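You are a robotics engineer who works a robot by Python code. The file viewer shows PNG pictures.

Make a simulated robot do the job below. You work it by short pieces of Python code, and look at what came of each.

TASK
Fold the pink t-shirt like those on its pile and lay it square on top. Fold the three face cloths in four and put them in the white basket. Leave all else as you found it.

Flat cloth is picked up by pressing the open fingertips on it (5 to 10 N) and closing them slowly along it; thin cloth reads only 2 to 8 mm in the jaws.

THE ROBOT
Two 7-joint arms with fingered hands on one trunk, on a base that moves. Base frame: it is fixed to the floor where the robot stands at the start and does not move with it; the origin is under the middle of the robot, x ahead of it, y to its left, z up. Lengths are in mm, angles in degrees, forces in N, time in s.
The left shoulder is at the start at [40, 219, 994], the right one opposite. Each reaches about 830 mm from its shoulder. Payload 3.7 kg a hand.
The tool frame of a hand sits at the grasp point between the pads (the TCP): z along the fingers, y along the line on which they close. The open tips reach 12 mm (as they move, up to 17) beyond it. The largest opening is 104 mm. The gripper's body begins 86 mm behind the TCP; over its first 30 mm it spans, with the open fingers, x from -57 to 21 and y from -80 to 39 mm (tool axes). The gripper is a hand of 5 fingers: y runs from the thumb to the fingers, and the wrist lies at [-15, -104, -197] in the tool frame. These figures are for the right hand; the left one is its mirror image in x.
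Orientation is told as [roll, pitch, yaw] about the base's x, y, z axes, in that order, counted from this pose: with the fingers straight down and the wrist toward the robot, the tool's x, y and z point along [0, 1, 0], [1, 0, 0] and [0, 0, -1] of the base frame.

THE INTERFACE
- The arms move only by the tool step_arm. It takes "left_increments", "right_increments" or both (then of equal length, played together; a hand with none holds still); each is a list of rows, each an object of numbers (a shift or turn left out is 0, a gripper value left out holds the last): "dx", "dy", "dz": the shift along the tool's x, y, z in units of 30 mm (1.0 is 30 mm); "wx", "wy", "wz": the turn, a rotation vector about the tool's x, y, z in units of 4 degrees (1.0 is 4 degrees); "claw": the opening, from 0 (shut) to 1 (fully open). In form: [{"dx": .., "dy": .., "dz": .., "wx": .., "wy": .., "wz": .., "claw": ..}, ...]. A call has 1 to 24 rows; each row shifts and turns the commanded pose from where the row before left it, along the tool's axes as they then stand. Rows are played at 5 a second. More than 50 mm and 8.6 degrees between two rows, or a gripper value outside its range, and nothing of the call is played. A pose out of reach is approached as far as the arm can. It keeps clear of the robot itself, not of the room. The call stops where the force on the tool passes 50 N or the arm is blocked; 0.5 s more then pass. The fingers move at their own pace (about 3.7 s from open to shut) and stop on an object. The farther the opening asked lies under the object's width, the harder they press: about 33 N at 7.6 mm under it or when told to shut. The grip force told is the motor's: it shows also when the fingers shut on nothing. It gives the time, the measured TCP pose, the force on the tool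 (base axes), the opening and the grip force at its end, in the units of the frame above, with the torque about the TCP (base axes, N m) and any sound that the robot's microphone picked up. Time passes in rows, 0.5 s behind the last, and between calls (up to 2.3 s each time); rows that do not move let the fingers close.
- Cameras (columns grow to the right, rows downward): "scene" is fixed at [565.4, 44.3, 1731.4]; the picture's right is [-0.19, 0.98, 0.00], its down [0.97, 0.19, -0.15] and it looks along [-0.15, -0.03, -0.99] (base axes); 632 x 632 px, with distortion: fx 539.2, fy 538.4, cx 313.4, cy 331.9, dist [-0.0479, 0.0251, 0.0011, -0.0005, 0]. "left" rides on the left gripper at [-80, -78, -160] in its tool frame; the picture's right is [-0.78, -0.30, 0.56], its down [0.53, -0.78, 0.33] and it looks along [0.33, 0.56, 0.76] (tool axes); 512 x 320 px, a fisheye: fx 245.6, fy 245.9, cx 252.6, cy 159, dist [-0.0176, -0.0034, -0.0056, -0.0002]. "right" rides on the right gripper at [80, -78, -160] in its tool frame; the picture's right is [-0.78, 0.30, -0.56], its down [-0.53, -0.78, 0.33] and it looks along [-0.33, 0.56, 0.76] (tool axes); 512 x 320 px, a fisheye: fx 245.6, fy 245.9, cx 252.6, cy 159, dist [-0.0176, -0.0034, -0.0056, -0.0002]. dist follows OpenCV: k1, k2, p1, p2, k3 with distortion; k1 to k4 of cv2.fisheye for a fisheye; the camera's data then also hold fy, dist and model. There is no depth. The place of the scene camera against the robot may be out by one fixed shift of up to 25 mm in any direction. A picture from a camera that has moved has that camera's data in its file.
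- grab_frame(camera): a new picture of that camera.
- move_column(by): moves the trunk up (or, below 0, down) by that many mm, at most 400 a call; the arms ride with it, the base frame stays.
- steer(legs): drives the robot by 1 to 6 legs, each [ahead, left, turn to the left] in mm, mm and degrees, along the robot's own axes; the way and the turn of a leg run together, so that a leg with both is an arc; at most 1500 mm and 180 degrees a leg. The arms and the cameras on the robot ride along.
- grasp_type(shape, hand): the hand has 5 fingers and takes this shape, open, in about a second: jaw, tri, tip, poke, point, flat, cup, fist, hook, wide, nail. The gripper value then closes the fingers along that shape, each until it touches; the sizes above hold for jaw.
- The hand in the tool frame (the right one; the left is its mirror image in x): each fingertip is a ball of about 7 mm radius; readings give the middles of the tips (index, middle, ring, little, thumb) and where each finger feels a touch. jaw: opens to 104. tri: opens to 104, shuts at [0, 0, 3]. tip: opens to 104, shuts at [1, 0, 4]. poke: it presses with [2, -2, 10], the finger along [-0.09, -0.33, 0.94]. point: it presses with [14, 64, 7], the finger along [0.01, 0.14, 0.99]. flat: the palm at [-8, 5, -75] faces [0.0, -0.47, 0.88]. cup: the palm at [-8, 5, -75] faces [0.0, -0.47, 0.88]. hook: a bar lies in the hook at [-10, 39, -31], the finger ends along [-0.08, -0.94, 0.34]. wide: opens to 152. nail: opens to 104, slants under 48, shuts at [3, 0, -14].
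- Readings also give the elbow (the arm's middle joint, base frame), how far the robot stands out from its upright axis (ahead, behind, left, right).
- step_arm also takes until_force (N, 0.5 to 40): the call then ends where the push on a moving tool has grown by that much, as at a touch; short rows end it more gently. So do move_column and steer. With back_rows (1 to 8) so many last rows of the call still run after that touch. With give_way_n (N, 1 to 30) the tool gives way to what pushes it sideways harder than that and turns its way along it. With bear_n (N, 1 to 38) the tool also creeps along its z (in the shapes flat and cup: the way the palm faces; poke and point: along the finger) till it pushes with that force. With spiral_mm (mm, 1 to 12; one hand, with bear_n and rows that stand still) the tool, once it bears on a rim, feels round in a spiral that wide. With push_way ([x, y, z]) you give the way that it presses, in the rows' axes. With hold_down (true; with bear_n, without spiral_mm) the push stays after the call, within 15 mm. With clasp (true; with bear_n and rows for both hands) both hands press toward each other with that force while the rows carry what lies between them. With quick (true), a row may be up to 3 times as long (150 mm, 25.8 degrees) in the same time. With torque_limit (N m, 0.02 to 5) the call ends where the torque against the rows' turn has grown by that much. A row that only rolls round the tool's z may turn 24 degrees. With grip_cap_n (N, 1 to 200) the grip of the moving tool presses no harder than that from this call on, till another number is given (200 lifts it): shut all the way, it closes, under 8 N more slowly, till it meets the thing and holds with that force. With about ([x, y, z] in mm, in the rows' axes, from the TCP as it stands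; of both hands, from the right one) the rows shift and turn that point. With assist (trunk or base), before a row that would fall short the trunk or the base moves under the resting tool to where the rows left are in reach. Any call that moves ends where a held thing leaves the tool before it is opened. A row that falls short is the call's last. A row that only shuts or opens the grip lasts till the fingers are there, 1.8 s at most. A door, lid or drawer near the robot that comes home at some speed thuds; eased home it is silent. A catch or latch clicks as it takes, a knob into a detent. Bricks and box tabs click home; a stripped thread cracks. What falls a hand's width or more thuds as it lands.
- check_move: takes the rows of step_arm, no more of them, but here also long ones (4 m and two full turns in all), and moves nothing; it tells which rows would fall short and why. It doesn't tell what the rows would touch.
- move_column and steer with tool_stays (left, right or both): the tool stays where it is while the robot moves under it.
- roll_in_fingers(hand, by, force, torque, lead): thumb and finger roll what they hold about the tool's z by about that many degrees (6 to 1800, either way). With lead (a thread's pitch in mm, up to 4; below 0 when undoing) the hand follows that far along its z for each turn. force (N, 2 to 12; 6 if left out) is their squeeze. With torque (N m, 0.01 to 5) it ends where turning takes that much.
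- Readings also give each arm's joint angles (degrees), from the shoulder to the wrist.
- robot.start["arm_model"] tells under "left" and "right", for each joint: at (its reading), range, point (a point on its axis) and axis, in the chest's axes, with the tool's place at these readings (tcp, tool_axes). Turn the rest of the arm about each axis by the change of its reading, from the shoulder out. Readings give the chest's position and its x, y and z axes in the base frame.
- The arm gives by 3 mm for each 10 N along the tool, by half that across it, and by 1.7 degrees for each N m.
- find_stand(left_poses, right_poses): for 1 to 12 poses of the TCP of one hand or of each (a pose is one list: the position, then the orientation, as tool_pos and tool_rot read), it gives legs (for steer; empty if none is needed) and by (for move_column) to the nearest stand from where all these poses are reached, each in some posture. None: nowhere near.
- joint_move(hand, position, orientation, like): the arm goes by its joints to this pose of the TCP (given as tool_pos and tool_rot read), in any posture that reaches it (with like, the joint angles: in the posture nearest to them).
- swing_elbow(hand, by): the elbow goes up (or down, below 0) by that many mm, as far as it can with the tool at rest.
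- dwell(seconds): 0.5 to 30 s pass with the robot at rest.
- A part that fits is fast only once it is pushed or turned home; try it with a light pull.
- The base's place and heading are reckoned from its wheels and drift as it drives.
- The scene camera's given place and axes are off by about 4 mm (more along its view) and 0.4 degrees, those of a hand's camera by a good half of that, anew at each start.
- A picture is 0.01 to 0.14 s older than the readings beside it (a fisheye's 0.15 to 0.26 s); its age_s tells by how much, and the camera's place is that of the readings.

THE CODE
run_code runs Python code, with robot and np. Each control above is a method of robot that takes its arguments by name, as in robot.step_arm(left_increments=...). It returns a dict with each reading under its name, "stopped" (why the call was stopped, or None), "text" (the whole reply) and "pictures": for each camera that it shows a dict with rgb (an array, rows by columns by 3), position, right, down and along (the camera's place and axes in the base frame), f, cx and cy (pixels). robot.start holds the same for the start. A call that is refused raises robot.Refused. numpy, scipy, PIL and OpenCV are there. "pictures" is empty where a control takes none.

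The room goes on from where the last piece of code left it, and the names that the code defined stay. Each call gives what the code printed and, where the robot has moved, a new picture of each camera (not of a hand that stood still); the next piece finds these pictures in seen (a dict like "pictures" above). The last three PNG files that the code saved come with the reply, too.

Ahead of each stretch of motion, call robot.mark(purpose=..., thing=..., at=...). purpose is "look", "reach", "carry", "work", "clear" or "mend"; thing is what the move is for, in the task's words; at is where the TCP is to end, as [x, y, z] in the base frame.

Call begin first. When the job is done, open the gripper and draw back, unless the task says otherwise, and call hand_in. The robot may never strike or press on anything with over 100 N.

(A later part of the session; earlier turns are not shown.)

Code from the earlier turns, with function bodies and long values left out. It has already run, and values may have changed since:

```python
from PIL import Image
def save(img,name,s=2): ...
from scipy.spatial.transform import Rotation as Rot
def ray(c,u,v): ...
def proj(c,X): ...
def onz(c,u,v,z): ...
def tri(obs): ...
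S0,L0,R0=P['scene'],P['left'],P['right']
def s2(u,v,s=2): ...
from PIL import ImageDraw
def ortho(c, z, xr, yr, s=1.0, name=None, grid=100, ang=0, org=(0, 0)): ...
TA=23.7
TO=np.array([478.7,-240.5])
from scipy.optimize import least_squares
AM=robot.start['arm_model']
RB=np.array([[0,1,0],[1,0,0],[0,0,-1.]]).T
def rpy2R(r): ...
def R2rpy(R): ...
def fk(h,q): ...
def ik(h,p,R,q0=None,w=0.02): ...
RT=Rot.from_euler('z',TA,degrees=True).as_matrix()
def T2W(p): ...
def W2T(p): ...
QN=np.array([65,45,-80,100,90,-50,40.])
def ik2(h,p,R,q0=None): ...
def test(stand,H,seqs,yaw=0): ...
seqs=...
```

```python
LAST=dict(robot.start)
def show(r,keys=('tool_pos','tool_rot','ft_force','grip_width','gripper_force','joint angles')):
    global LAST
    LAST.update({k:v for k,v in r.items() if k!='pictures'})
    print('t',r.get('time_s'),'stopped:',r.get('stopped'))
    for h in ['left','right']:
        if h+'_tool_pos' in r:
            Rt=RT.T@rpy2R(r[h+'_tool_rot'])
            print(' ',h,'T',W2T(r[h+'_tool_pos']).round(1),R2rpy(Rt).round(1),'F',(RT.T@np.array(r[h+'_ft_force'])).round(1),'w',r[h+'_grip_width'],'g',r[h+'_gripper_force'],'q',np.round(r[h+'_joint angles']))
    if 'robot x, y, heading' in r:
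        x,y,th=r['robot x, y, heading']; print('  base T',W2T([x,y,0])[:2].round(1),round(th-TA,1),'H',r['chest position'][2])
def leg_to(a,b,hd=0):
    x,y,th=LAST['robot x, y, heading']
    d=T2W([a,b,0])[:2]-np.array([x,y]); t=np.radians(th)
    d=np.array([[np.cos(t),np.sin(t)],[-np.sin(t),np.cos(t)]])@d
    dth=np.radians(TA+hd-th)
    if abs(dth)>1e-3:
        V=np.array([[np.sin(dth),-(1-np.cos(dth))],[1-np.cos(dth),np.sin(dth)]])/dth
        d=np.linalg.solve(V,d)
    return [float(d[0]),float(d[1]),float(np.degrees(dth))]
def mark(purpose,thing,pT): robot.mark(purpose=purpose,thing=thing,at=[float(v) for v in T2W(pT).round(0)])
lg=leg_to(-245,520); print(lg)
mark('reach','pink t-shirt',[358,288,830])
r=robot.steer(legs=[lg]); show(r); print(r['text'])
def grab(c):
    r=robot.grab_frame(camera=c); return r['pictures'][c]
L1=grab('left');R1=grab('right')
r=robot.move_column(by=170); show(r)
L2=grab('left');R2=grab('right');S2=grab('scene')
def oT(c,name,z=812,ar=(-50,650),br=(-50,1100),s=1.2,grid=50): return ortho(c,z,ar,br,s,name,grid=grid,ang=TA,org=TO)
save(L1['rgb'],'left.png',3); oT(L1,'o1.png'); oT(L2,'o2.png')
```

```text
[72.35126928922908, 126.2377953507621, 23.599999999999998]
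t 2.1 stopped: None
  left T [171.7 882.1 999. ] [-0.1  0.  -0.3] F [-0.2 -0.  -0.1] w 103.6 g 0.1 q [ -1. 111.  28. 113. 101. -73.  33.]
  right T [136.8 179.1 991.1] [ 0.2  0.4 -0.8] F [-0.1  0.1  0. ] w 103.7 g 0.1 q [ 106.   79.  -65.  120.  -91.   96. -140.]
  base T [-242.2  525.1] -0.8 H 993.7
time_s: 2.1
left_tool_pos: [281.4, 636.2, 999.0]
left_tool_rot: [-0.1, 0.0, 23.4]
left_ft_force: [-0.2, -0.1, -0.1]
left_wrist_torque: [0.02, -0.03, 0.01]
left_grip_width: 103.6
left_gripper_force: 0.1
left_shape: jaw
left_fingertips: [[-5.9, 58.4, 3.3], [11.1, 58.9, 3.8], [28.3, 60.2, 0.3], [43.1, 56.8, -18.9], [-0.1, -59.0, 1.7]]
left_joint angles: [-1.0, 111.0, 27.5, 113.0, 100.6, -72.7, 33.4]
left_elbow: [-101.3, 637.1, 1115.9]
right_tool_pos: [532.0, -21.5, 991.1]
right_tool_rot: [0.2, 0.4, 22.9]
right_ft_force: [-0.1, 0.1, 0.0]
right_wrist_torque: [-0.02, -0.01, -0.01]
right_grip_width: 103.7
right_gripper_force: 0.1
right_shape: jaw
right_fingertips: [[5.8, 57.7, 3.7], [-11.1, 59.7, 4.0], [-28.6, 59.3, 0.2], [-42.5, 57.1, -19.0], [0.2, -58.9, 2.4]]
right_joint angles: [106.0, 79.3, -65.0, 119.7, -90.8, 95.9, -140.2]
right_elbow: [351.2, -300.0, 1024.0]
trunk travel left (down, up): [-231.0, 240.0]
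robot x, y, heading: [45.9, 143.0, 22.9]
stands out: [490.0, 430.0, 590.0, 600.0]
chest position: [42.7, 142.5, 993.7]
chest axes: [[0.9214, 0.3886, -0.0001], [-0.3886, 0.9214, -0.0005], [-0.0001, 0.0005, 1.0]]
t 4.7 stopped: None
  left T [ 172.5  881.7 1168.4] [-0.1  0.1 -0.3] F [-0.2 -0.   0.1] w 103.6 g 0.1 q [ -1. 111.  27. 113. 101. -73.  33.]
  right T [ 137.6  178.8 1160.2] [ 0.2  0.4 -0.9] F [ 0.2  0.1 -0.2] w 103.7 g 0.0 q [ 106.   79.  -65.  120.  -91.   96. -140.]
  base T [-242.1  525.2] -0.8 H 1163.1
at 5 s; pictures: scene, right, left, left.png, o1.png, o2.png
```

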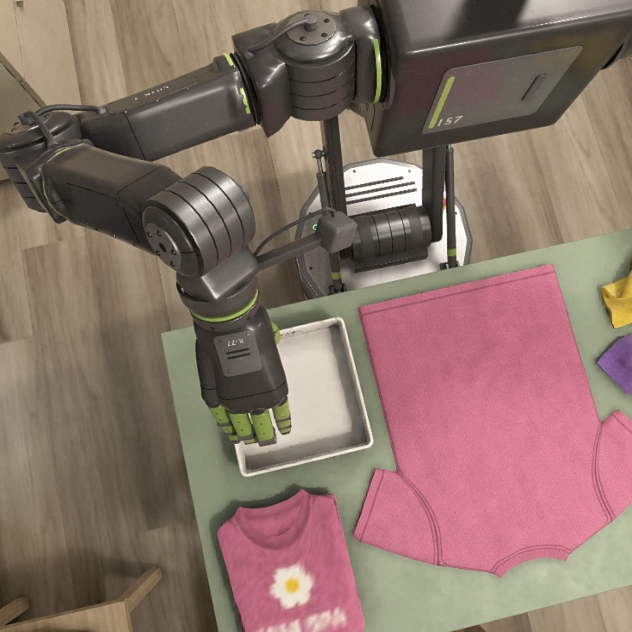

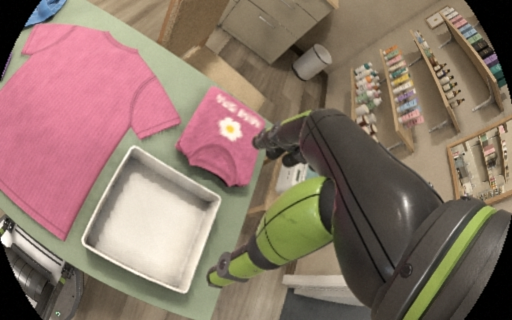

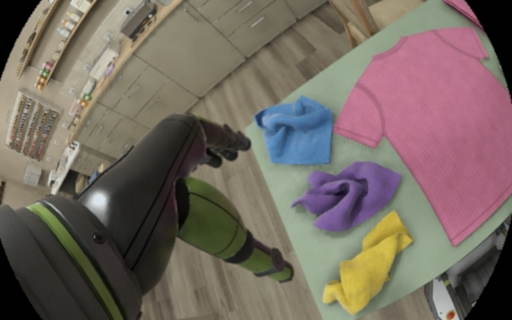

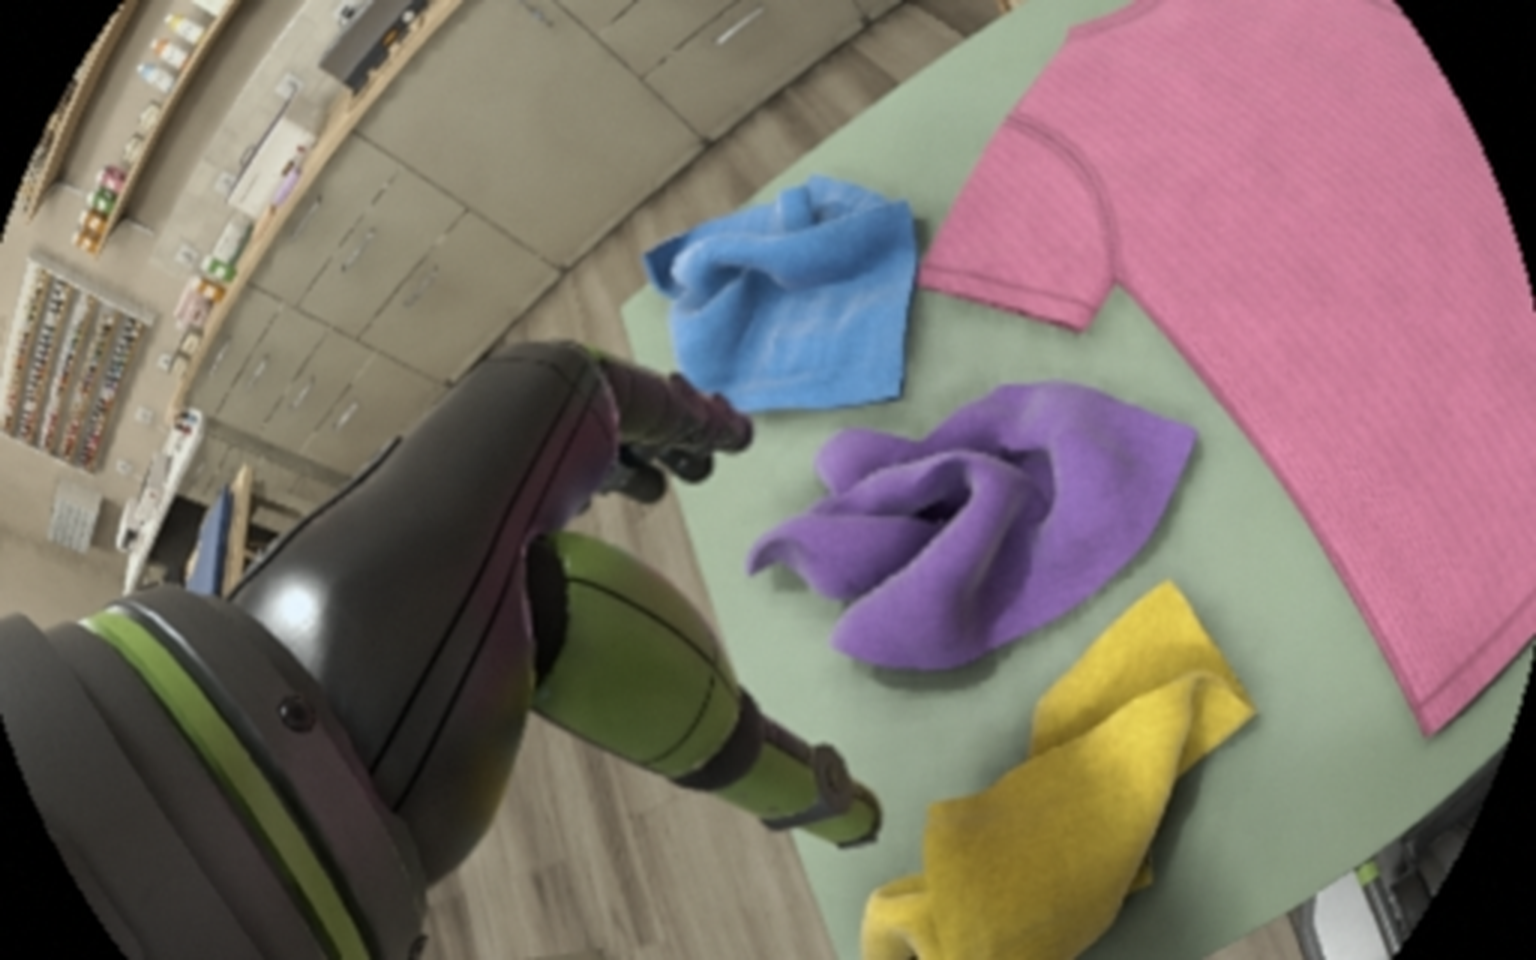

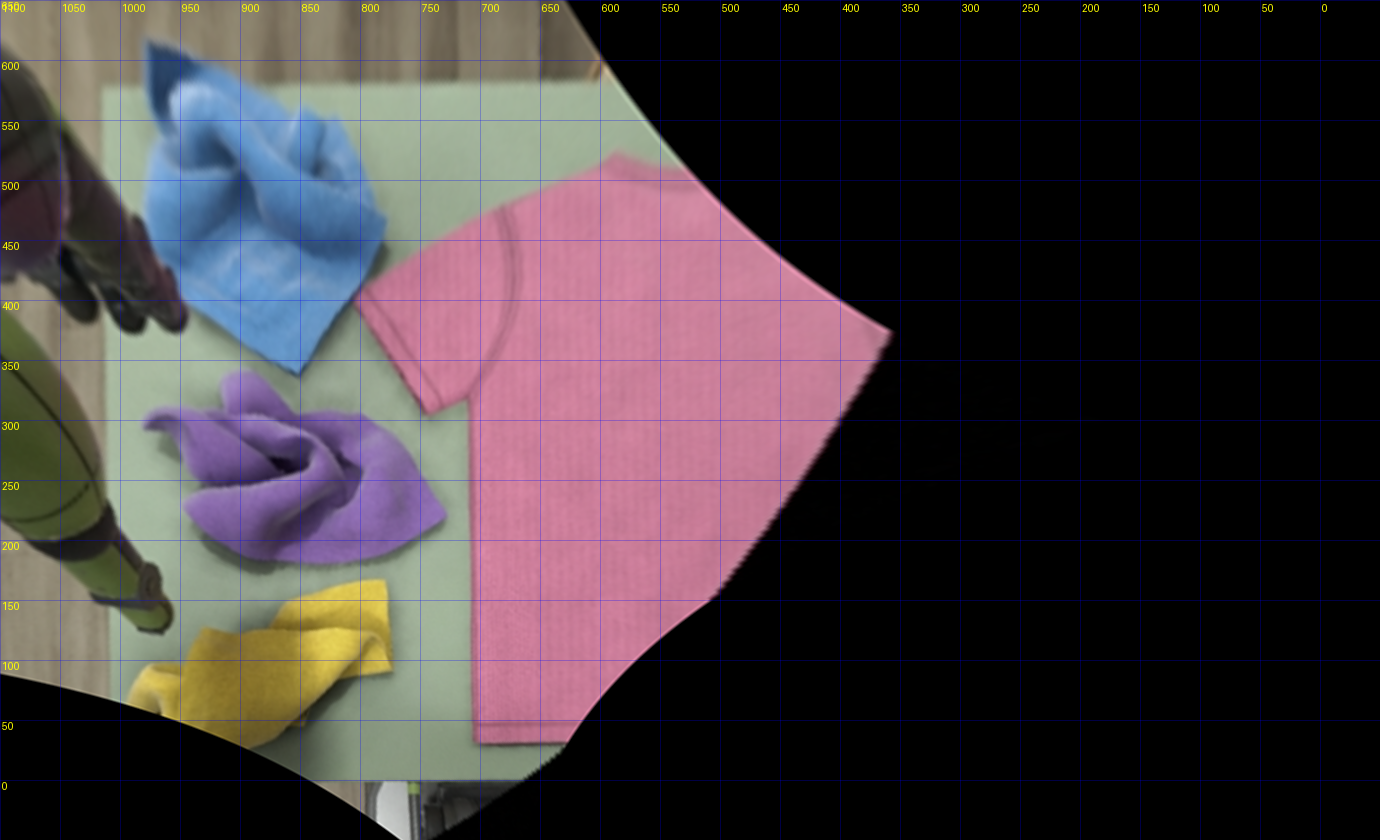

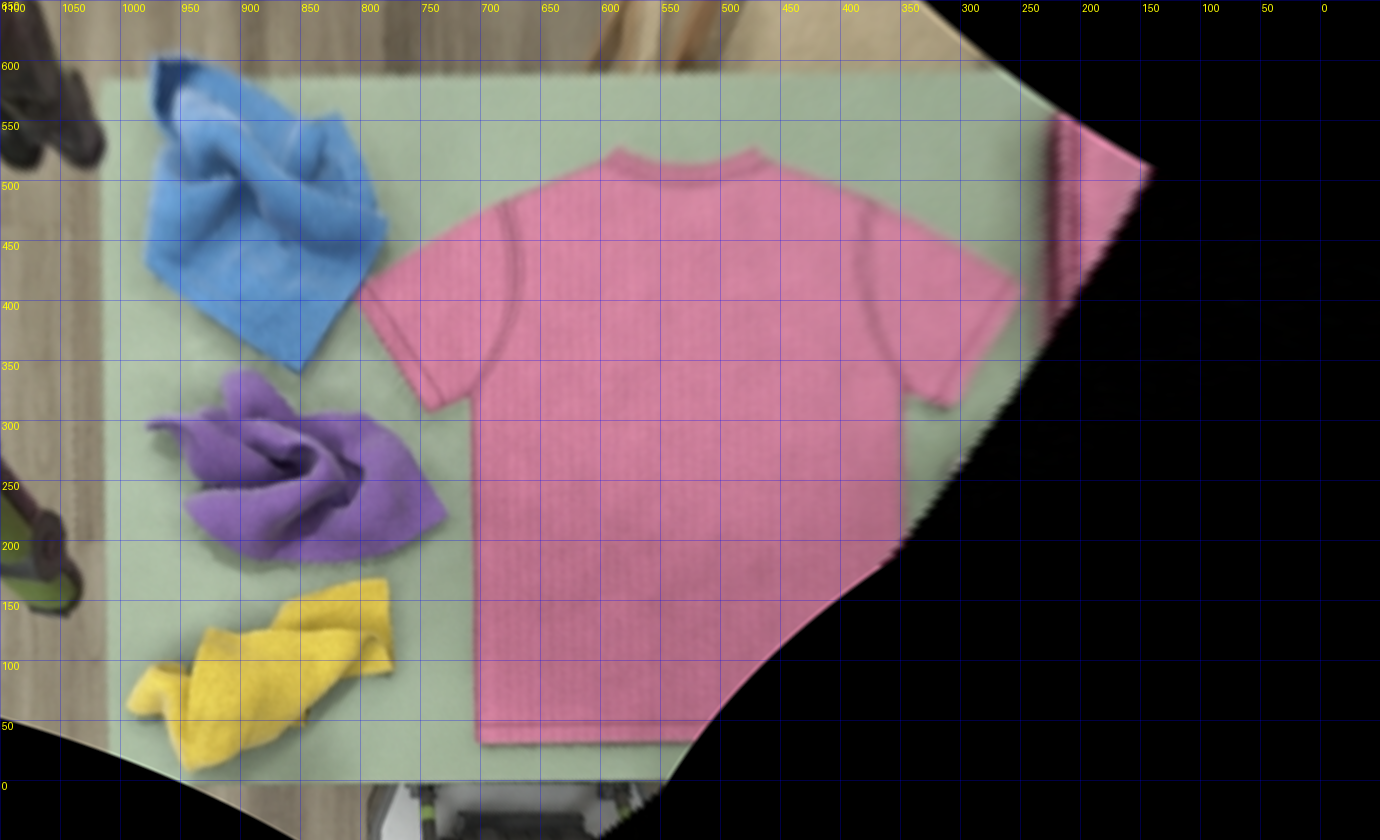

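```python
save(R1['rgb'],'right.png',3); oT(R2,'o1.png',z=850,br=(-50,800),s=1.5); oT(R1,'o2.png',z=850,br=(-50,800),s=1.5)
```

```text
at 5 s; pictures: right.png, o1.png, o2.png
```

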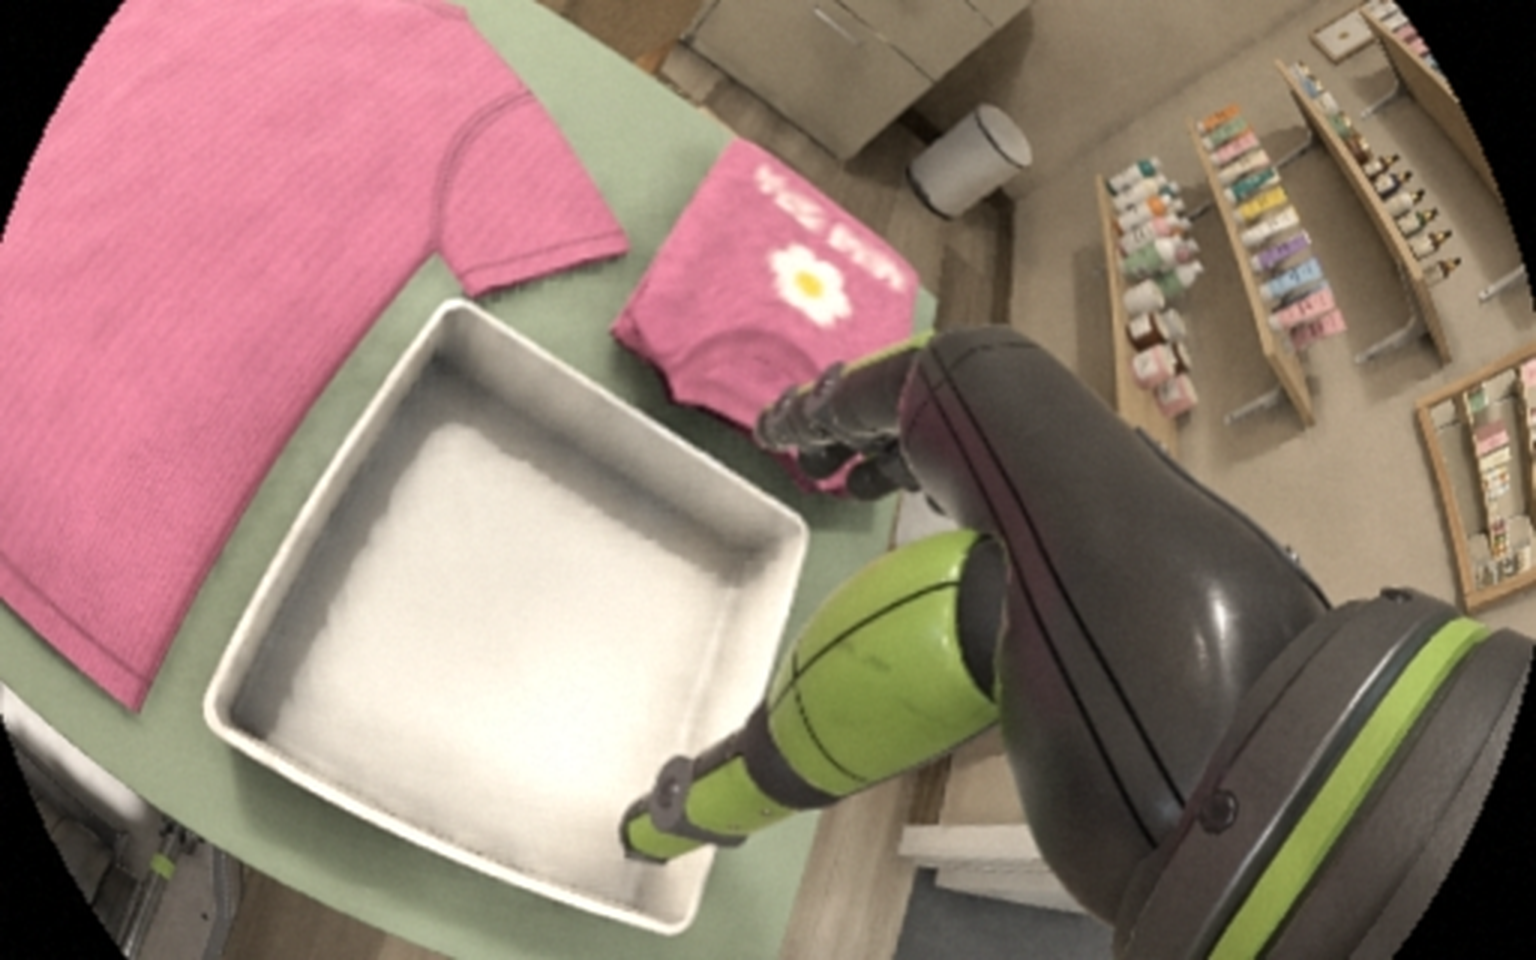

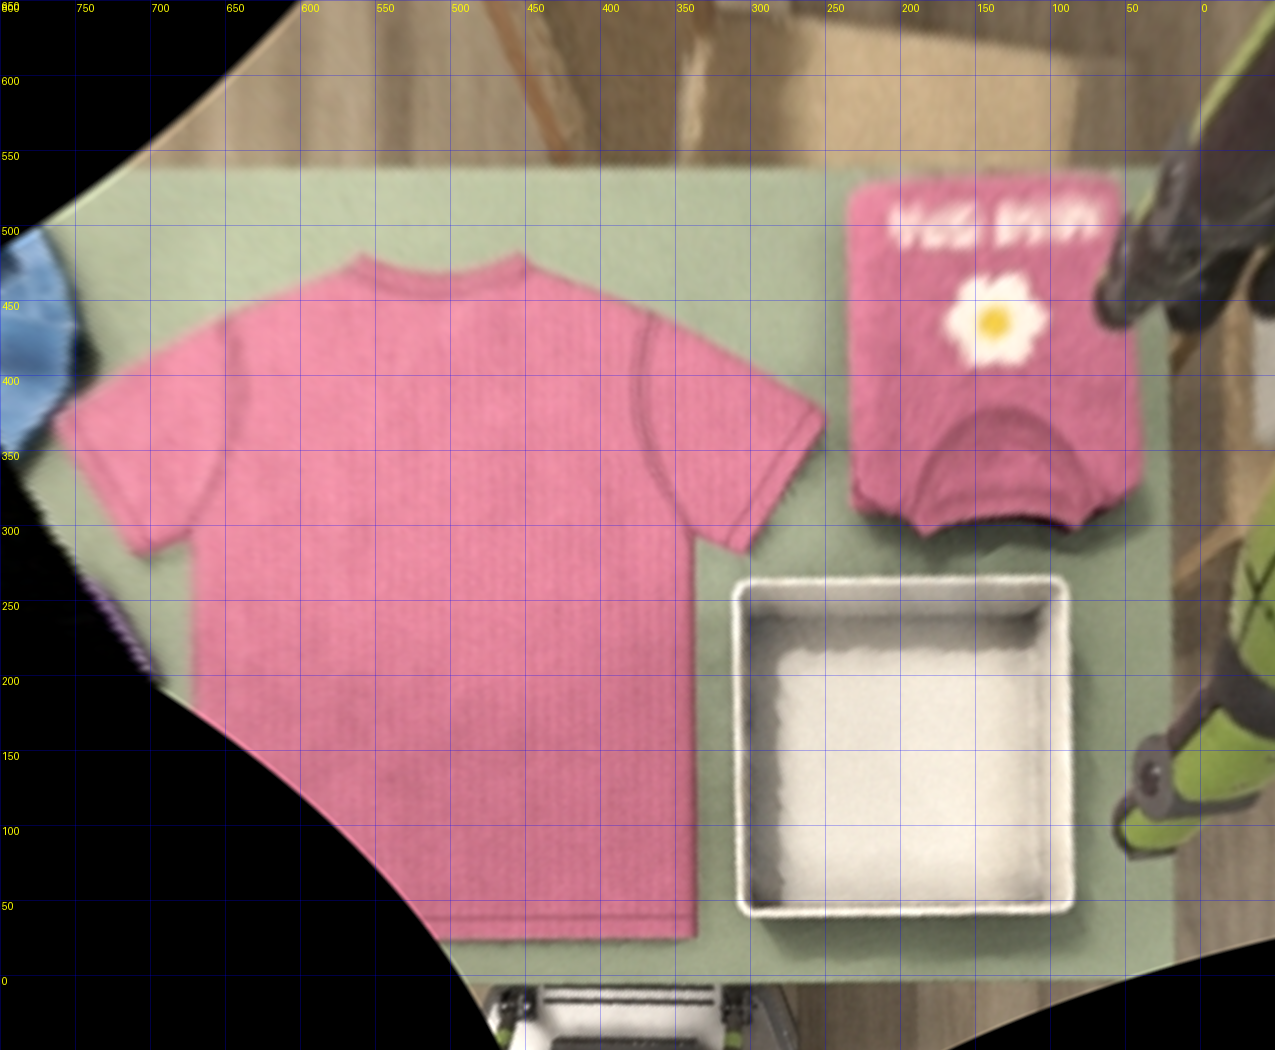

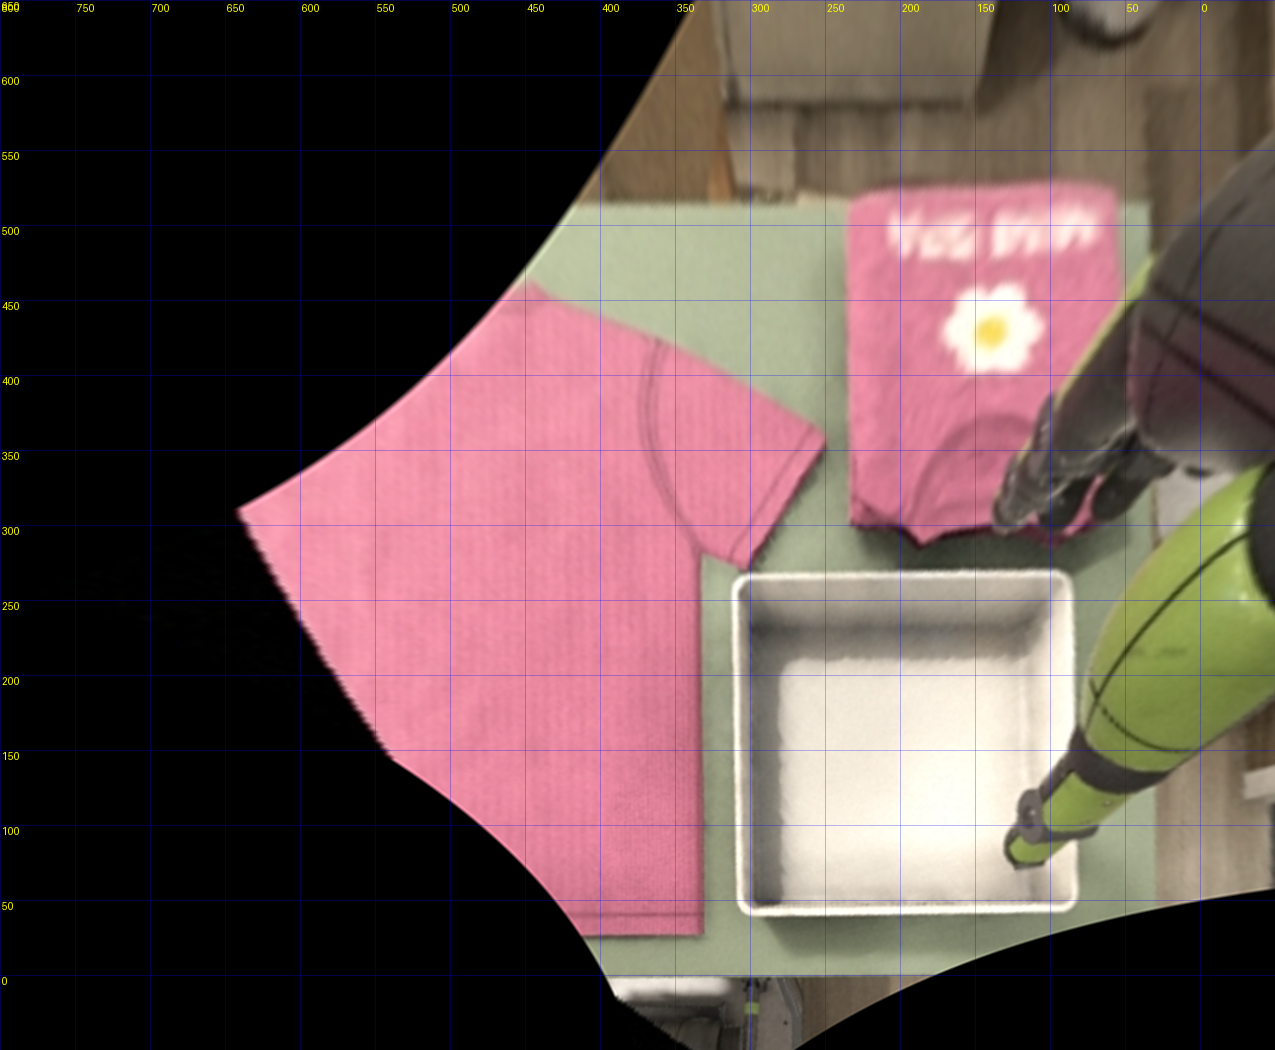

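```python
def opx(c,col,row,z,ar,br,s):
    a=ar[1]-row/s; b=br[1]-col/s
    return tuple(proj(c,T2W([a,b,z])))
oR2=lambda u,v:(R2,*opx(R2,u,v,850,(-50,650),(-50,800),1.5))
oR1=lambda u,v:(R1,*opx(R1,u,v,850,(-50,650),(-50,800),1.5))
oL1=lambda u,v:(L1,*opx(L1,u,v,812,(-50,650),(-50,1100),1.2))
oL2=lambda u,v:(L2,*opx(L2,u,v,812,(-50,650),(-50,1100),1.2))
oS=lambda u,v:(S0,*opx(S0,u,v,812,(-50,650),(-50,1150),1.2))
feats={'hemR':([oR2(696,937),oR1(702,934)],oS(972,743)),
'slvRo':([oR2(826,417),oR1(825,437),oL2(1024,290)],oS(1085,302)),
'slvRi':([oR2(745,553),oR1(749,570),oL2(948,408)],oS(1014,416)),
'colR':([oR2(521,252),oR1(531,280),oL2(755,147)],oS(823,158)),
'colL':([oR2(362,255),oL1(616,152),oL2(618,147)],oS(688,159)),
'slvLi':([oR2(143,555),oL1(428,414),oL2(430,411)],oS(500,419)),
'slvLo':([oR2(54,421),oL1(354,297),oL2(357,290)],None),
'hemL':([oL1(475,743),oL2(478,743)],oS(542,746)),
'daisy':([oR2(994,322),oR1(991,331)],oS(1222,235)),
'pilecolL':([oR2(924,535),oR1(919,546)],oS(1165,410)),
'rimNL':([oR2(742,912),oR1(742,910)],oS(1010,730)),
'rimFR':([oR2(1064,581),oR1(1068,574)],oS(1273,463)),
}
for k,(o,sv) in feats.items():
    X,e=tri(o); s=''
    if sv:
        Y=onz(*sv,X[2]); X2,e2=tri(o+[sv]); s=f'scene at same z {W2T(Y).round(1)} all {W2T(X2).round(1)} {e2}'
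    print(k,W2T(X).round(1),e,s)
```

```text
hemR [ 20.9 345.7 792.1] [0.2, 0.2] scene at same z [ 27.3 342.5 792.1] all [ 22.  346.1 783.7] [1.9, 2.6, 4.5]
slvRo [403.2 248.1 808.7] [3.4, 2.8, 6.1] scene at same z [399.1 245.9 808.7] all [401.4 247.7 809.7] [2.5, 2.4, 7.0, 3.1]
slvRi [306.  306.9 804.5] [3.2, 3.6, 6.7] scene at same z [304.2 305.7 804.5] all [305.3 306.6 804.9] [2.9, 3.4, 7.0, 1.5]
colR [523.5 471.6 808. ] [3.1, 3.0, 5.6] scene at same z [519.8 465.2 808. ] all [522.1 469.8 808.2] [2.2, 3.3, 6.6, 4.9]
colL [522.5 586.1 811. ] [5.8, 1.4, 4.5] scene at same z [517.9 577.1 811. ] all [522.4 584.1 809.1] [5.1, 3.5, 5.8, 6.6]
slvLi [303.3 742.6 812.1] [5.2, 1.6, 3.9] scene at same z [300.8 733.3 812.1] all [303.5 741.  809.4] [5.2, 3.3, 4.7, 5.8]
slvLo [398.8 803.8 816. ] [6.1, 1.1, 6.2] 
hemL [ 25.6 694.8 777.8] [1.0, 1.0] scene at same z [ 22.2 715.9 777.8] all [ 29.  701.4 805.8] [1.2, 1.4, 1.8]
daisy [445.9 133.9 836.5] [0.1, 0.1] scene at same z [447.3 134.2 836.5] all [447.2 133.7 835.4] [0.3, 0.2, 0.5]
pilecolL [307.8 179.9 820.7] [0.5, 0.5] scene at same z [307.3 179.6 820.7] all [307. 180. 822.] [0.4, 0.7, 0.3]
rimNL [ 41.9 307.  836.1] [0.7, 0.7] scene at same z [ 45.6 306.2 836.1] all [ 41.8 308.5 820.7] [1.1, 1.3, 1.6]
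rimFR [256.4  96.5 865.4] [0.5, 0.5] scene at same z [260.1  97.1 865.4] all [259.1  95.3 861.7] [1.5, 0.6, 1.8]
at 5 s; pictures: none, as the robot has not moved
```

```python
from scipy.interpolate import PchipInterpolator
from scipy.spatial.transform import Slerp
def cur(h):
    return W2T(LAST[h+'_tool_pos']), RT.T@rpy2R(LAST[h+'_tool_rot'])
def curp(h):
    p,R=cur(h); return np.r_[p,R2rpy(R)]
def toR(r):
    r=np.asarray(r,float); return r if r.shape==(3,3) else rpy2R(r)
def rows_from(h,poses,claws=None,start=None):
    p,R=cur(h) if start is None else start
    rows=[]
    for i,(q,Q) in enumerate(poses):
        d=R.T@(np.asarray(q,float)-p)/30; w=np.degrees(Rot.from_matrix(R.T@Q).as_rotvec())/4
        row=dict(dx=float(d[0]),dy=float(d[1]),dz=float(d[2]),wx=float(w[0]),wy=float(w[1]),wz=float(w[2]))
        if claws is not None and claws[i] is not None: row['claw']=float(np.clip(claws[i]/104,0,1))
        rows.append(row); p,R=np.asarray(q,float),Q
    return rows
def plan(W,step=40,rstep=7.5,n=None,ease=True):
    """W: {hand:[(pos,rpy or None),...]} same number of waypoints; smooth synchronous path"""
    K=len(next(iter(W.values()))); data={}; seg=np.zeros(K)
    for h,wp in W.items():
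        p,R=cur(h); ps=[p]; Rs=[R]
        for q,r in wp:
            ps.append(np.asarray(q,float) if q is not None else ps[-1]); Rs.append(toR(r) if r is not None else Rs[-1])
        ps=np.array(ps); Rr=Rot.from_matrix(np.array(Rs))
        d=np.linalg.norm(np.diff(ps,axis=0),axis=1)/step
        a=np.degrees((Rr[:-1].inv()*Rr[1:]).magnitude())/rstep
        seg=np.maximum(seg,np.maximum(d,a)); data[h]=(ps,Rr)
    t=np.r_[0,np.cumsum(np.maximum(seg,1e-3))]
    N=n or max(1,int(np.ceil(t[-1]))+(1 if ease and t[-1]>2 else 0))
    while True:
        w=np.ones(N)
        if ease and N>3: w[0]=.6; w[-1]=.4; w[-2]=.85
        s=np.minimum(np.cumsum(w)/w.sum()*t[-1],t[-1]); out={}; ok=True
        for h,(ps,Rr) in data.items():
            Pp=PchipInterpolator(t,ps,axis=0)(s); Q=Slerp(t,Rr)(s).as_matrix()
            out[h]=list(zip(Pp,Q))
            for row in rows_from(h,out[h]):
                if np.linalg.norm([row['dx'],row['dy'],row['dz']])*30>49.5 or np.linalg.norm([row['wx'],row['wy'],row['wz']])*4>8.5: ok=False
        if ok: return out
        N+=1
def mkrows(out,claw=None):
    kw={}
    for h,poses in out.items():
        c=None
        if claw is not None:
            ch=claw.get(h) if isinstance(claw,dict) else claw
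            if ch is not None: c=list(ch) if isinstance(ch,(list,np.ndarray)) else [ch]+[None]*(len(poses)-1)
        kw[h+'_increments']=rows_from(h,poses,c)
    return kw
def chk(W,**k):
    kw=mkrows(plan(W,**k)); n=len(next(iter(kw.values())))
    if n>24:
        kw={a:None for a in kw}
        out=plan(W,**k); idx=np.unique(np.linspace(0,n-1,24).round().astype(int))
        kw=mkrows({h:[o[i] for i in idx] for h,o in out.items()})
    r=robot.check_move(**kw); print(n,'rows:',r['text']); return r
def go(W,claw=None,step=40,rstep=7.5,n=None,ease=True,quiet=False,**opt):
    kw=mkrows(plan(W,step,rstep,n,ease),claw); N=len(next(iter(kw.values())))
    nc=int(np.ceil(N/24)); m=int(np.ceil(N/nc))
    for i in range(0,N,m):
        r=robot.step_arm(**{k:v[i:i+m] for k,v in kw.items()},**opt)
        LAST.update({k:v for k,v in r.items() if k!='pictures'})
        if r['stopped']: break
    if not quiet or r['stopped']: show(r)
    extra(r)
    return r
def extra(r):
    for l in r['text'].split('\n'):
        k=l.split(':')[0]
        if k not in robot.start and l.strip(): print('   >>',l)
W={'right':[([330,270,950],[0,0,60]),([375,282,850],[0,0,75])],'left':[([80,450,960],[0,0,-10]),([64,356,850],[0,0,-10])]}
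chk(W);
```

```text
17 rows: left hand would fall short: row 9, 10, 11, 12, 13, 14, 15, 16, 17 (row 9: joint 1, 2 at its end (1 is at the shoulder); short by 26.0 mm and 0.0 degrees; another posture of the arm reaches the last pose; with assist the robot looks for a place from which the rows are in reach)
right hand would fall short: row 7, 8, 9, 10, 11, 12, 13, 14, 15, 16, 17 (row 7: joint 7 at its end (1 is at the shoulder); short by 9.0 mm and 2.0 degrees; another posture of the arm reaches the last pose; with assist the robot looks for a place from which the rows are in reach)
left fingertips at the last pose, as now bent (base frame): [[452.0, 119.0, 848.0], [449.0, 136.0, 847.0], [446.0, 153.0, 851.0], [439.0, 167.0, 870.0], [337.0, 97.0, 849.0]]
right fingertips at the last pose, as now bent (base frame): [[693.0, 225.0, 848.0], [710.0, 228.0, 847.0], [727.0, 231.0, 851.0], [742.0, 231.0, 870.0], [717.0, 110.0, 849.0]]
at 5 s; pictures: scene
```

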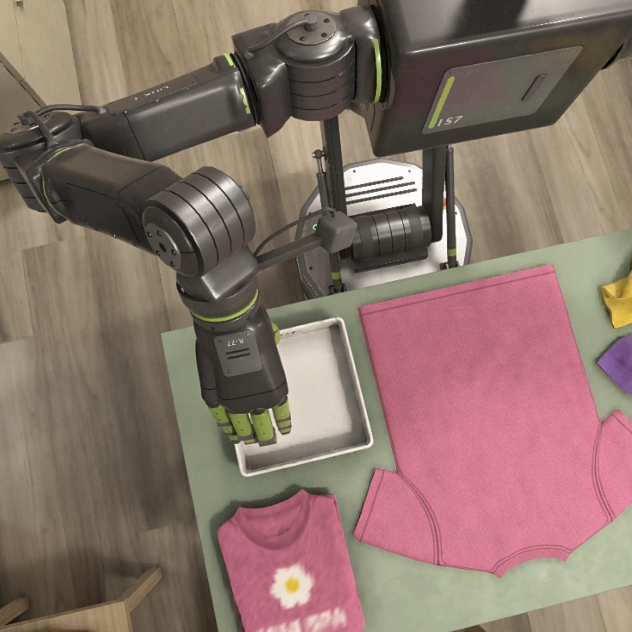

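```python
def iknow(h,p,r,q0=None):
    C=np.array(LAST['chest axes']).T; o=np.array(LAST['chest position'])
    q,e=ik2(h,C.T@(T2W(p)-o),C.T@RT@toR(r),q0)
    return q,e,W2T(C@fk(h,q)[2][3]+o)
def tnow(seqs):
    for h,seq in seqs.items():
        for p,r in seq:
            q,e,el=iknow(h,p,r); print(h[0],p,r,'err %.1f'%e,q.round(0),'elbow',el.round(0))
tnow({'right':[([375,282,825],[0,0,75]),([375,282,825],[0,0,60]),([375,282,825],[0,0,45]),([375,425,970],[0,0,75]),([375,570,835],[0,0,90]),([375,570,835],[0,0,75]),([375,570,835],[-30,0,75]),([64,690,825],[0,0,10]),([64,550,835],[30,0,10])],
'left':[([64,356,825],[0,0,-10]),([64,356,825],[0,0,-25]),([64,425,890],[-15,0,-10]),([64,495,835],[-30,0,-10]),([64,495,835],[0,0,-10])]})
```

```text
r [375, 282, 825] [0, 0, 75] err 0.0 [ 70.  24. -65.  28. 104. -74. -82.] elbow [  73.  189. 1072.]
r [375, 282, 825] [0, 0, 60] err 0.0 [ 67.  33. -68.  47. 101. -61. -59.] elbow [  48.  146. 1062.]
r [375, 282, 825] [0, 0, 45] err 0.0 [ 67.  38. -74.  60.  94. -50. -34.] elbow [  32.  121. 1067.]
r [375, 425, 970] [0, 0, 75] err 0.0 [ 82.  20. -70.  50. 101. -74. -51.] elbow [  93.  210. 1129.]
r [375, 570, 835] [0, 0, 90] err 14.4 [ 76. -12. -73.   8. 106. -67. -82.] elbow [  92.  387. 1096.]
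r [375, 570, 835] [0, 0, 75] err 0.0 [ 74.  -6. -72.  22.  98. -60. -59.] elbow [  96.  353. 1081.]
r [375, 570, 835] [-30, 0, 75] err 0.0 [  78.   10. -100.   67.   60.  -31.  -12.] elbow [ 100.  263. 1095.]
r [64, 690, 825] [0, 0, 10] err 0.0 [  65.  -11. -101.  102.   29.  -99.  102.] elbow [  70.  383. 1029.]
r [64, 550, 835] [30, 0, 10] err 0.0 [ 32.  35. -73. 134.  12. -70.  86.] elbow [-62. 138. 936.]
l [64, 356, 825] [0, 0, -10] err 0.0 [  65.  -11. -100.  102.   29. -100.  103.] elbow [  75.  661. 1030.]
l [64, 356, 825] [0, 0, -25] err 0.0 [ 64.  -6. -99. 106.  26. -91.  88.] elbow [  78.  689. 1023.]
l [64, 425, 890] [-15, 0, -10] err 0.0 [ 61.  10. -88. 128.  25. -99. 101.] elbow [  75.  774. 1010.]
l [64, 495, 835] [-30, 0, -10] err 0.0 [ 31.  35. -73. 134.  11. -71.  87.] elbow [-53. 908. 935.]
l [64, 495, 835] [0, 0, -10] err 0.0 [  59.   15.  -96.  128.   21. -105.   96.] elbow [  66.  801. 1002.]
at 5 s; pictures: none, as the robot has not moved
```

```python
def jmove(h,p,r,like=None):
    if like is None: like=iknow(h,p,r)[0]
    res=robot.joint_move(hand=h,position=[float(v) for v in T2W(p)],orientation=[float(v) for v in R2rpy(RT@toR(r))],like=[float(v) for v in like])
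    show(res); extra(res); return res
mark('reach','pink t-shirt (right sleeve)',[375,282,825])
r=jmove('right',[370,280,970],[0,0,62])
mark('reach','pink t-shirt (right hem corner)',[64,356,825])
r=jmove('left',[64,375,950],[0,0,-15])
```

```text
t 10.6 stopped: None
  left T [ 173.3  882.2 1168.7] [-0.1  0.1 -0.3] F [ 0.1 -0.4 -0.1] w 103.6 g 0.0 q [ -1. 111.  27. 113. 101. -73.  33.]
  right T [370.  280.6 969.9] [-0.2  0.1 61.9] F [0.  0.  0.1] w 103.7 g 0.0 q [ 79.  38. -66.  58. 100. -74. -48.]
  base T [-242.1  525.2] -0.8 H 1164.1
t 15.9 stopped: None
  left T [ 64.3 374.9 950. ] [ -0.1   0.3 -15.1] F [-0.1  0.1  0. ] w 103.6 g 0.0 q [ 90.  -8. -92. 114.  54. -99. 106.]
  right T [370.2 278.7 968.8] [ 0.  0. 62.] F [ 0.1 -0.   0. ] w 103.7 g 0.1 q [ 80.  38. -66.  58. 100. -74. -48.]
  base T [-242.1  525.2] -0.8 H 1159.0
at 16 s; pictures: scene, right, left
```

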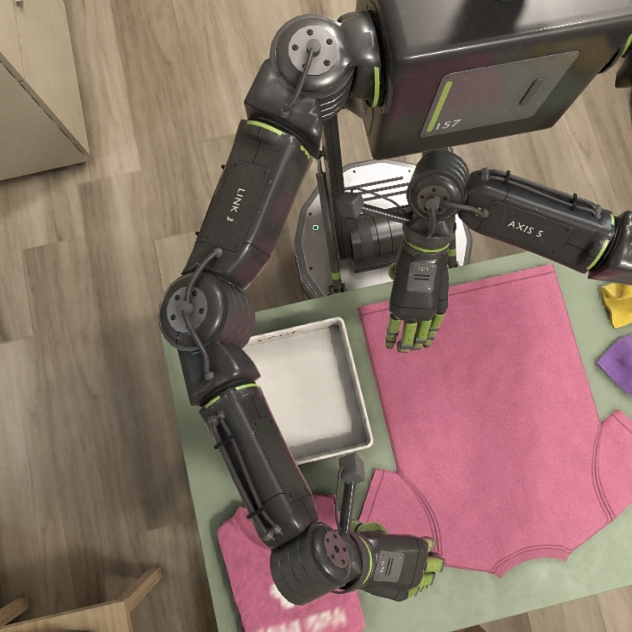

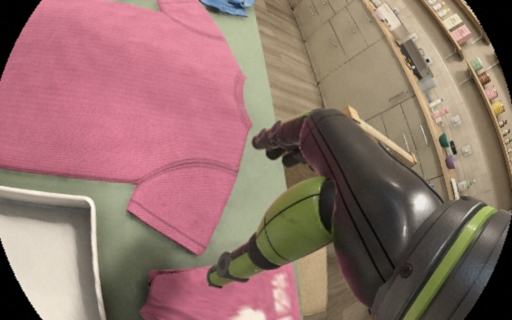

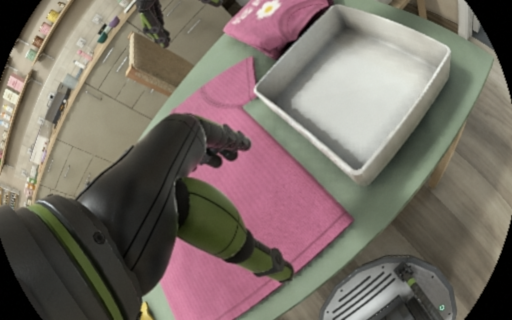

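```python
def tipsT(h):
    p,R=cur(h); return np.array([p+R@np.array(t) for t in LAST[h+'_fingertips']])
def zoom(c,name,pts=None,box=None,s=3):
    img=c['rgb']; x0,y0,x1,y1=box or (0,0,img.shape[1],img.shape[0])
    im=Image.fromarray(img[y0:y1,x0:x1]).resize((int((x1-x0)*s),int((y1-y0)*s)),Image.LANCZOS); d=ImageDraw.Draw(im)
    if pts is not None:
        for p in pts:
            u,v=proj(c,T2W(p)); u=(u-x0+.5)*s-.5; v=(v-y0+.5)*s-.5
            d.ellipse([u-3,v-3,u+3,v+3],outline=(0,255,255))
    if name: im.save(name)
    return im
def side(ims,name):
    W=sum(i.width for i in ims); H=max(i.height for i in ims); o=Image.new('RGB',(W,H)); x=0
    for i in ims: o.paste(i,(x,0)); x+=i.width
    o.save(name)
side([oT(seen['right'],None,z=811,ar=(250,550),br=(180,480),s=2.4),oT(seen['left'],None,z=811,ar=(-50,250),br=(230,530),s=2.4)],'o1.png')
zoom(seen['scene'],'scene.png',np.r_[tipsT('left'),tipsT('right')],(300,250,520,632),4)
side([zoom(seen['right'],None,tipsT('right'),(180,100,340,320),4),zoom(seen['left'],None,tipsT('left'),(180,100,340,320),4)],'c.png')
```

```text
at 16 s; pictures: o1.png, scene.png, c.png
```

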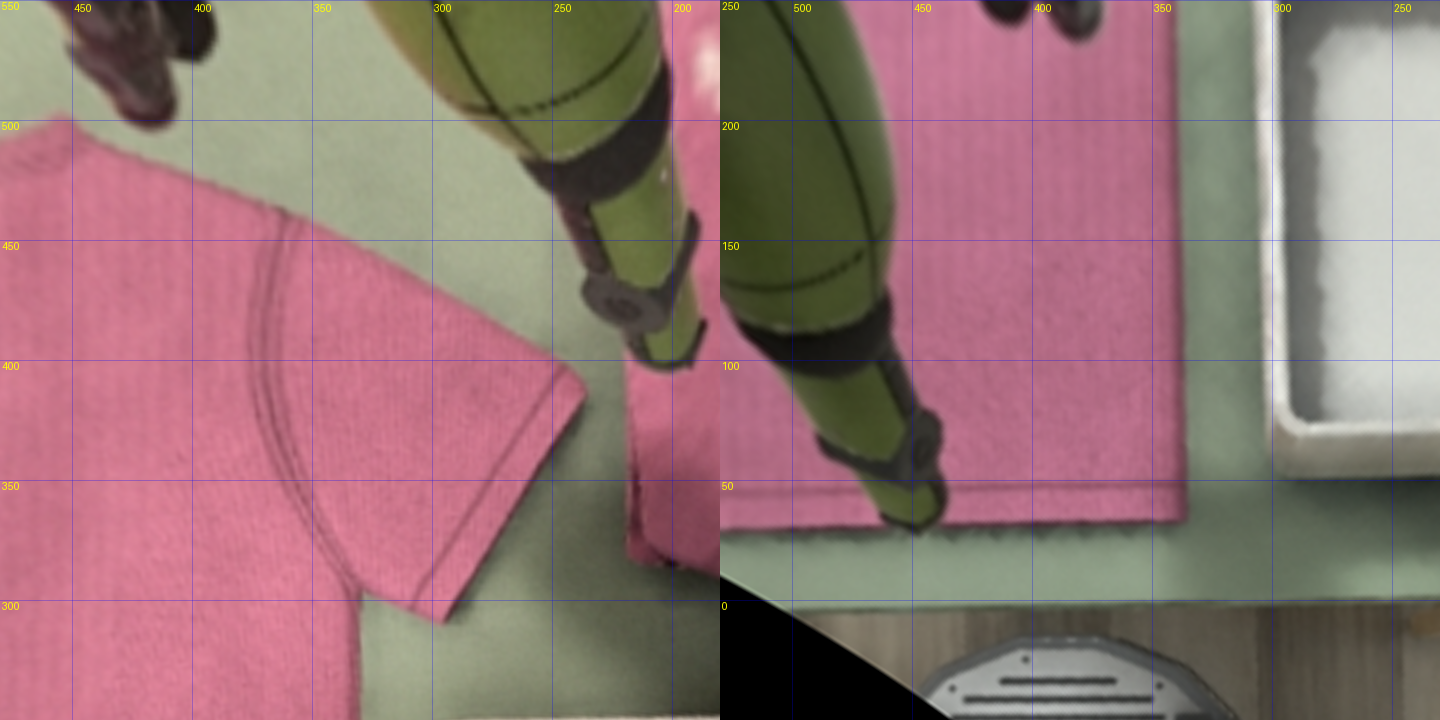

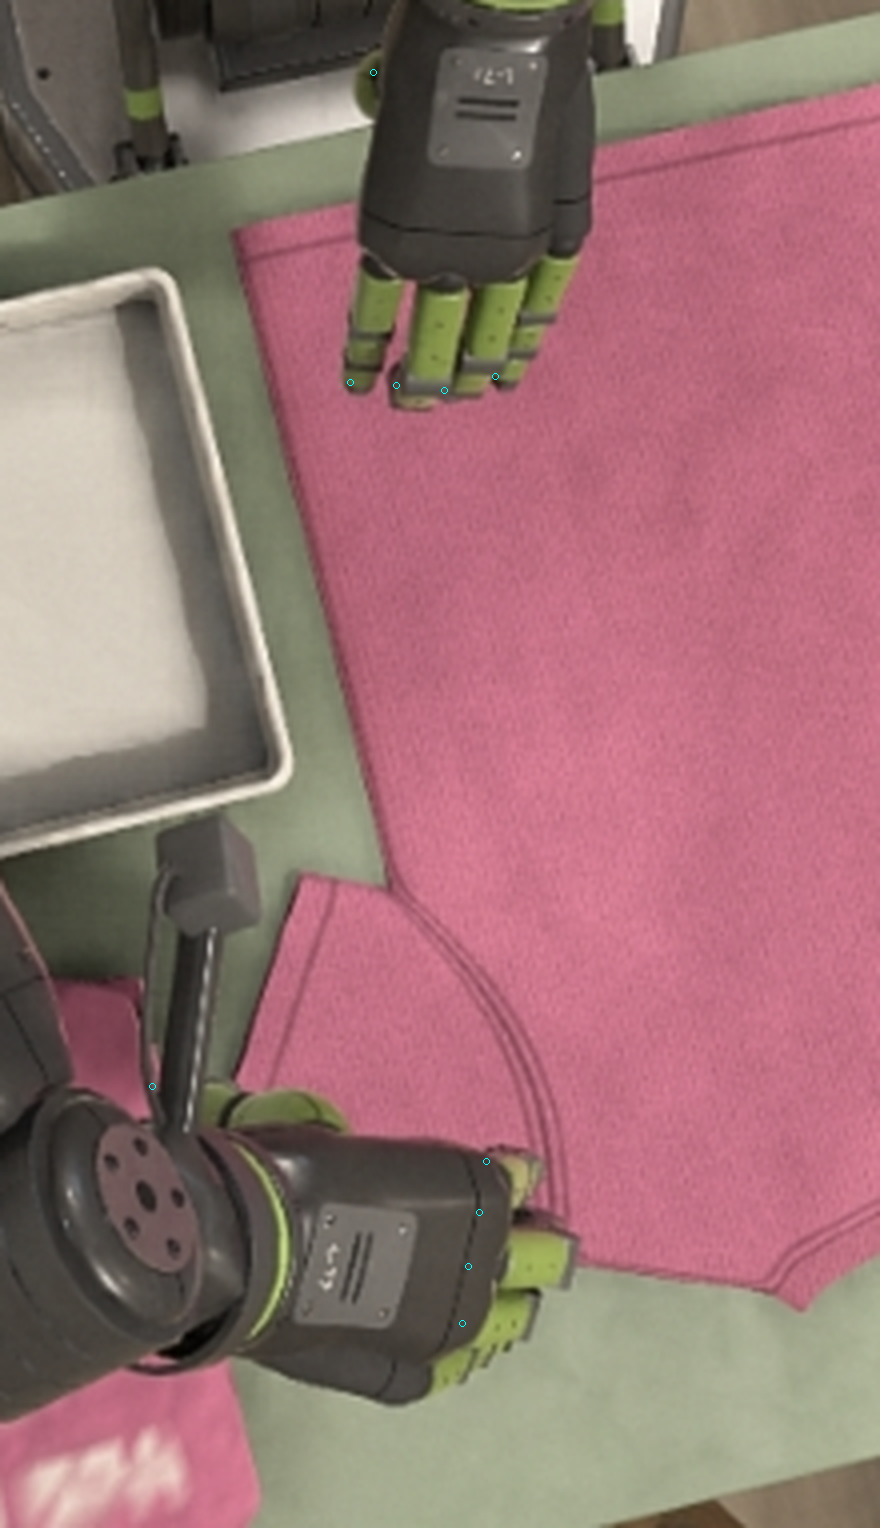

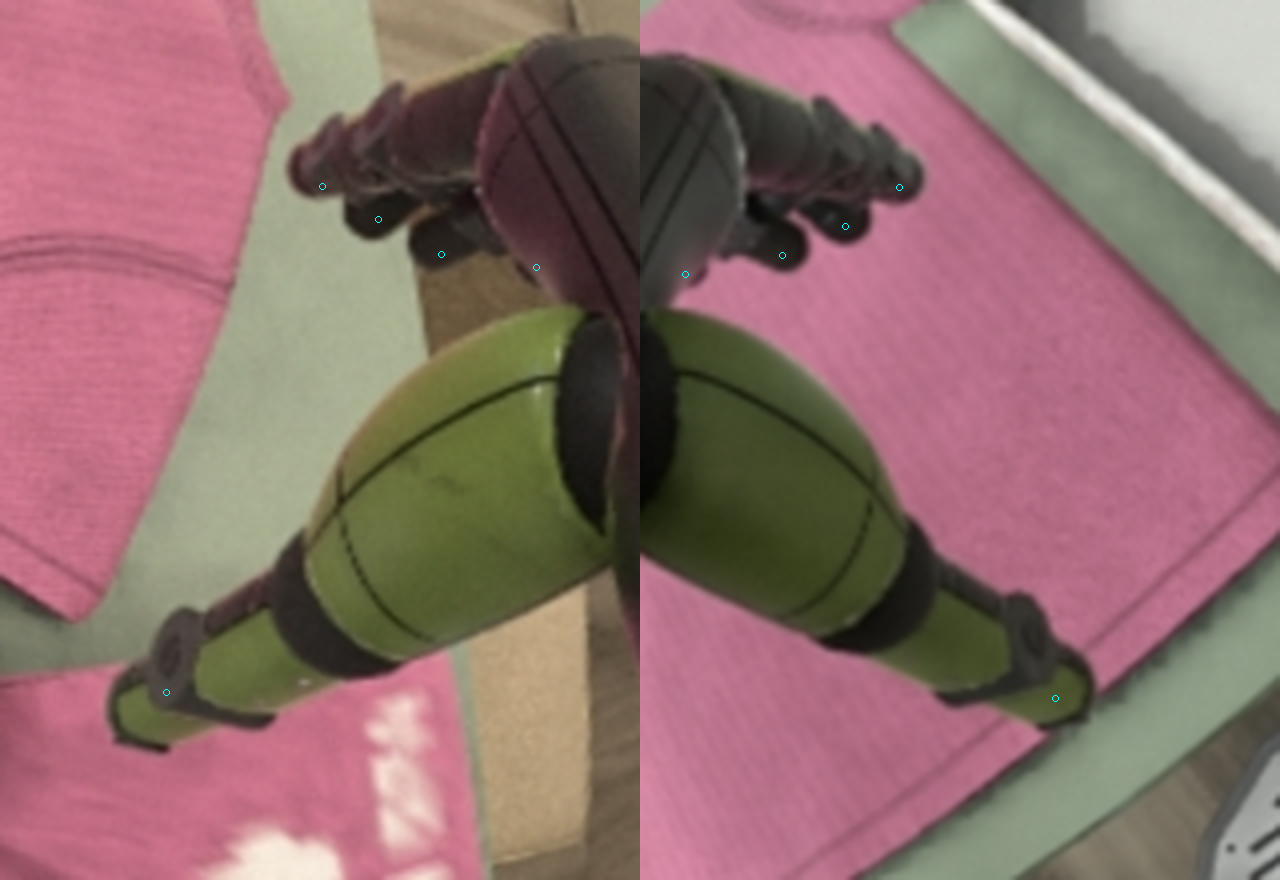

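```python
R3=grab('right');L3=grab('left')
print(LAST['right_fingertips'],LAST['left_fingertips'])
print(W2T(R3['position']),W2T(seen['right']['position']))
side([oT(R3,None,z=811,ar=(0,600),br=(180,780),s=1.2),oT(L3,None,z=811,ar=(-50,550),br=(0,600),s=1.2)],'o1.png')
```

```text
[[5.8, 57.7, 3.7], [-11.1, 59.7, 4.0], [-28.6, 59.3, 0.2], [-42.5, 57.1, -19.0], [0.2, -58.9, 2.4]] [[-5.9, 58.4, 3.3], [11.1, 58.9, 3.8], [28.3, 60.2, 0.3], [43.1, 56.8, -18.9], [-0.1, -59.0, 1.7]]
[ 262.35411362  246.86751318 1129.1       ] [ 262.35411362  246.86751318 1129.1       ]
at 16 s; pictures: o1.png
```

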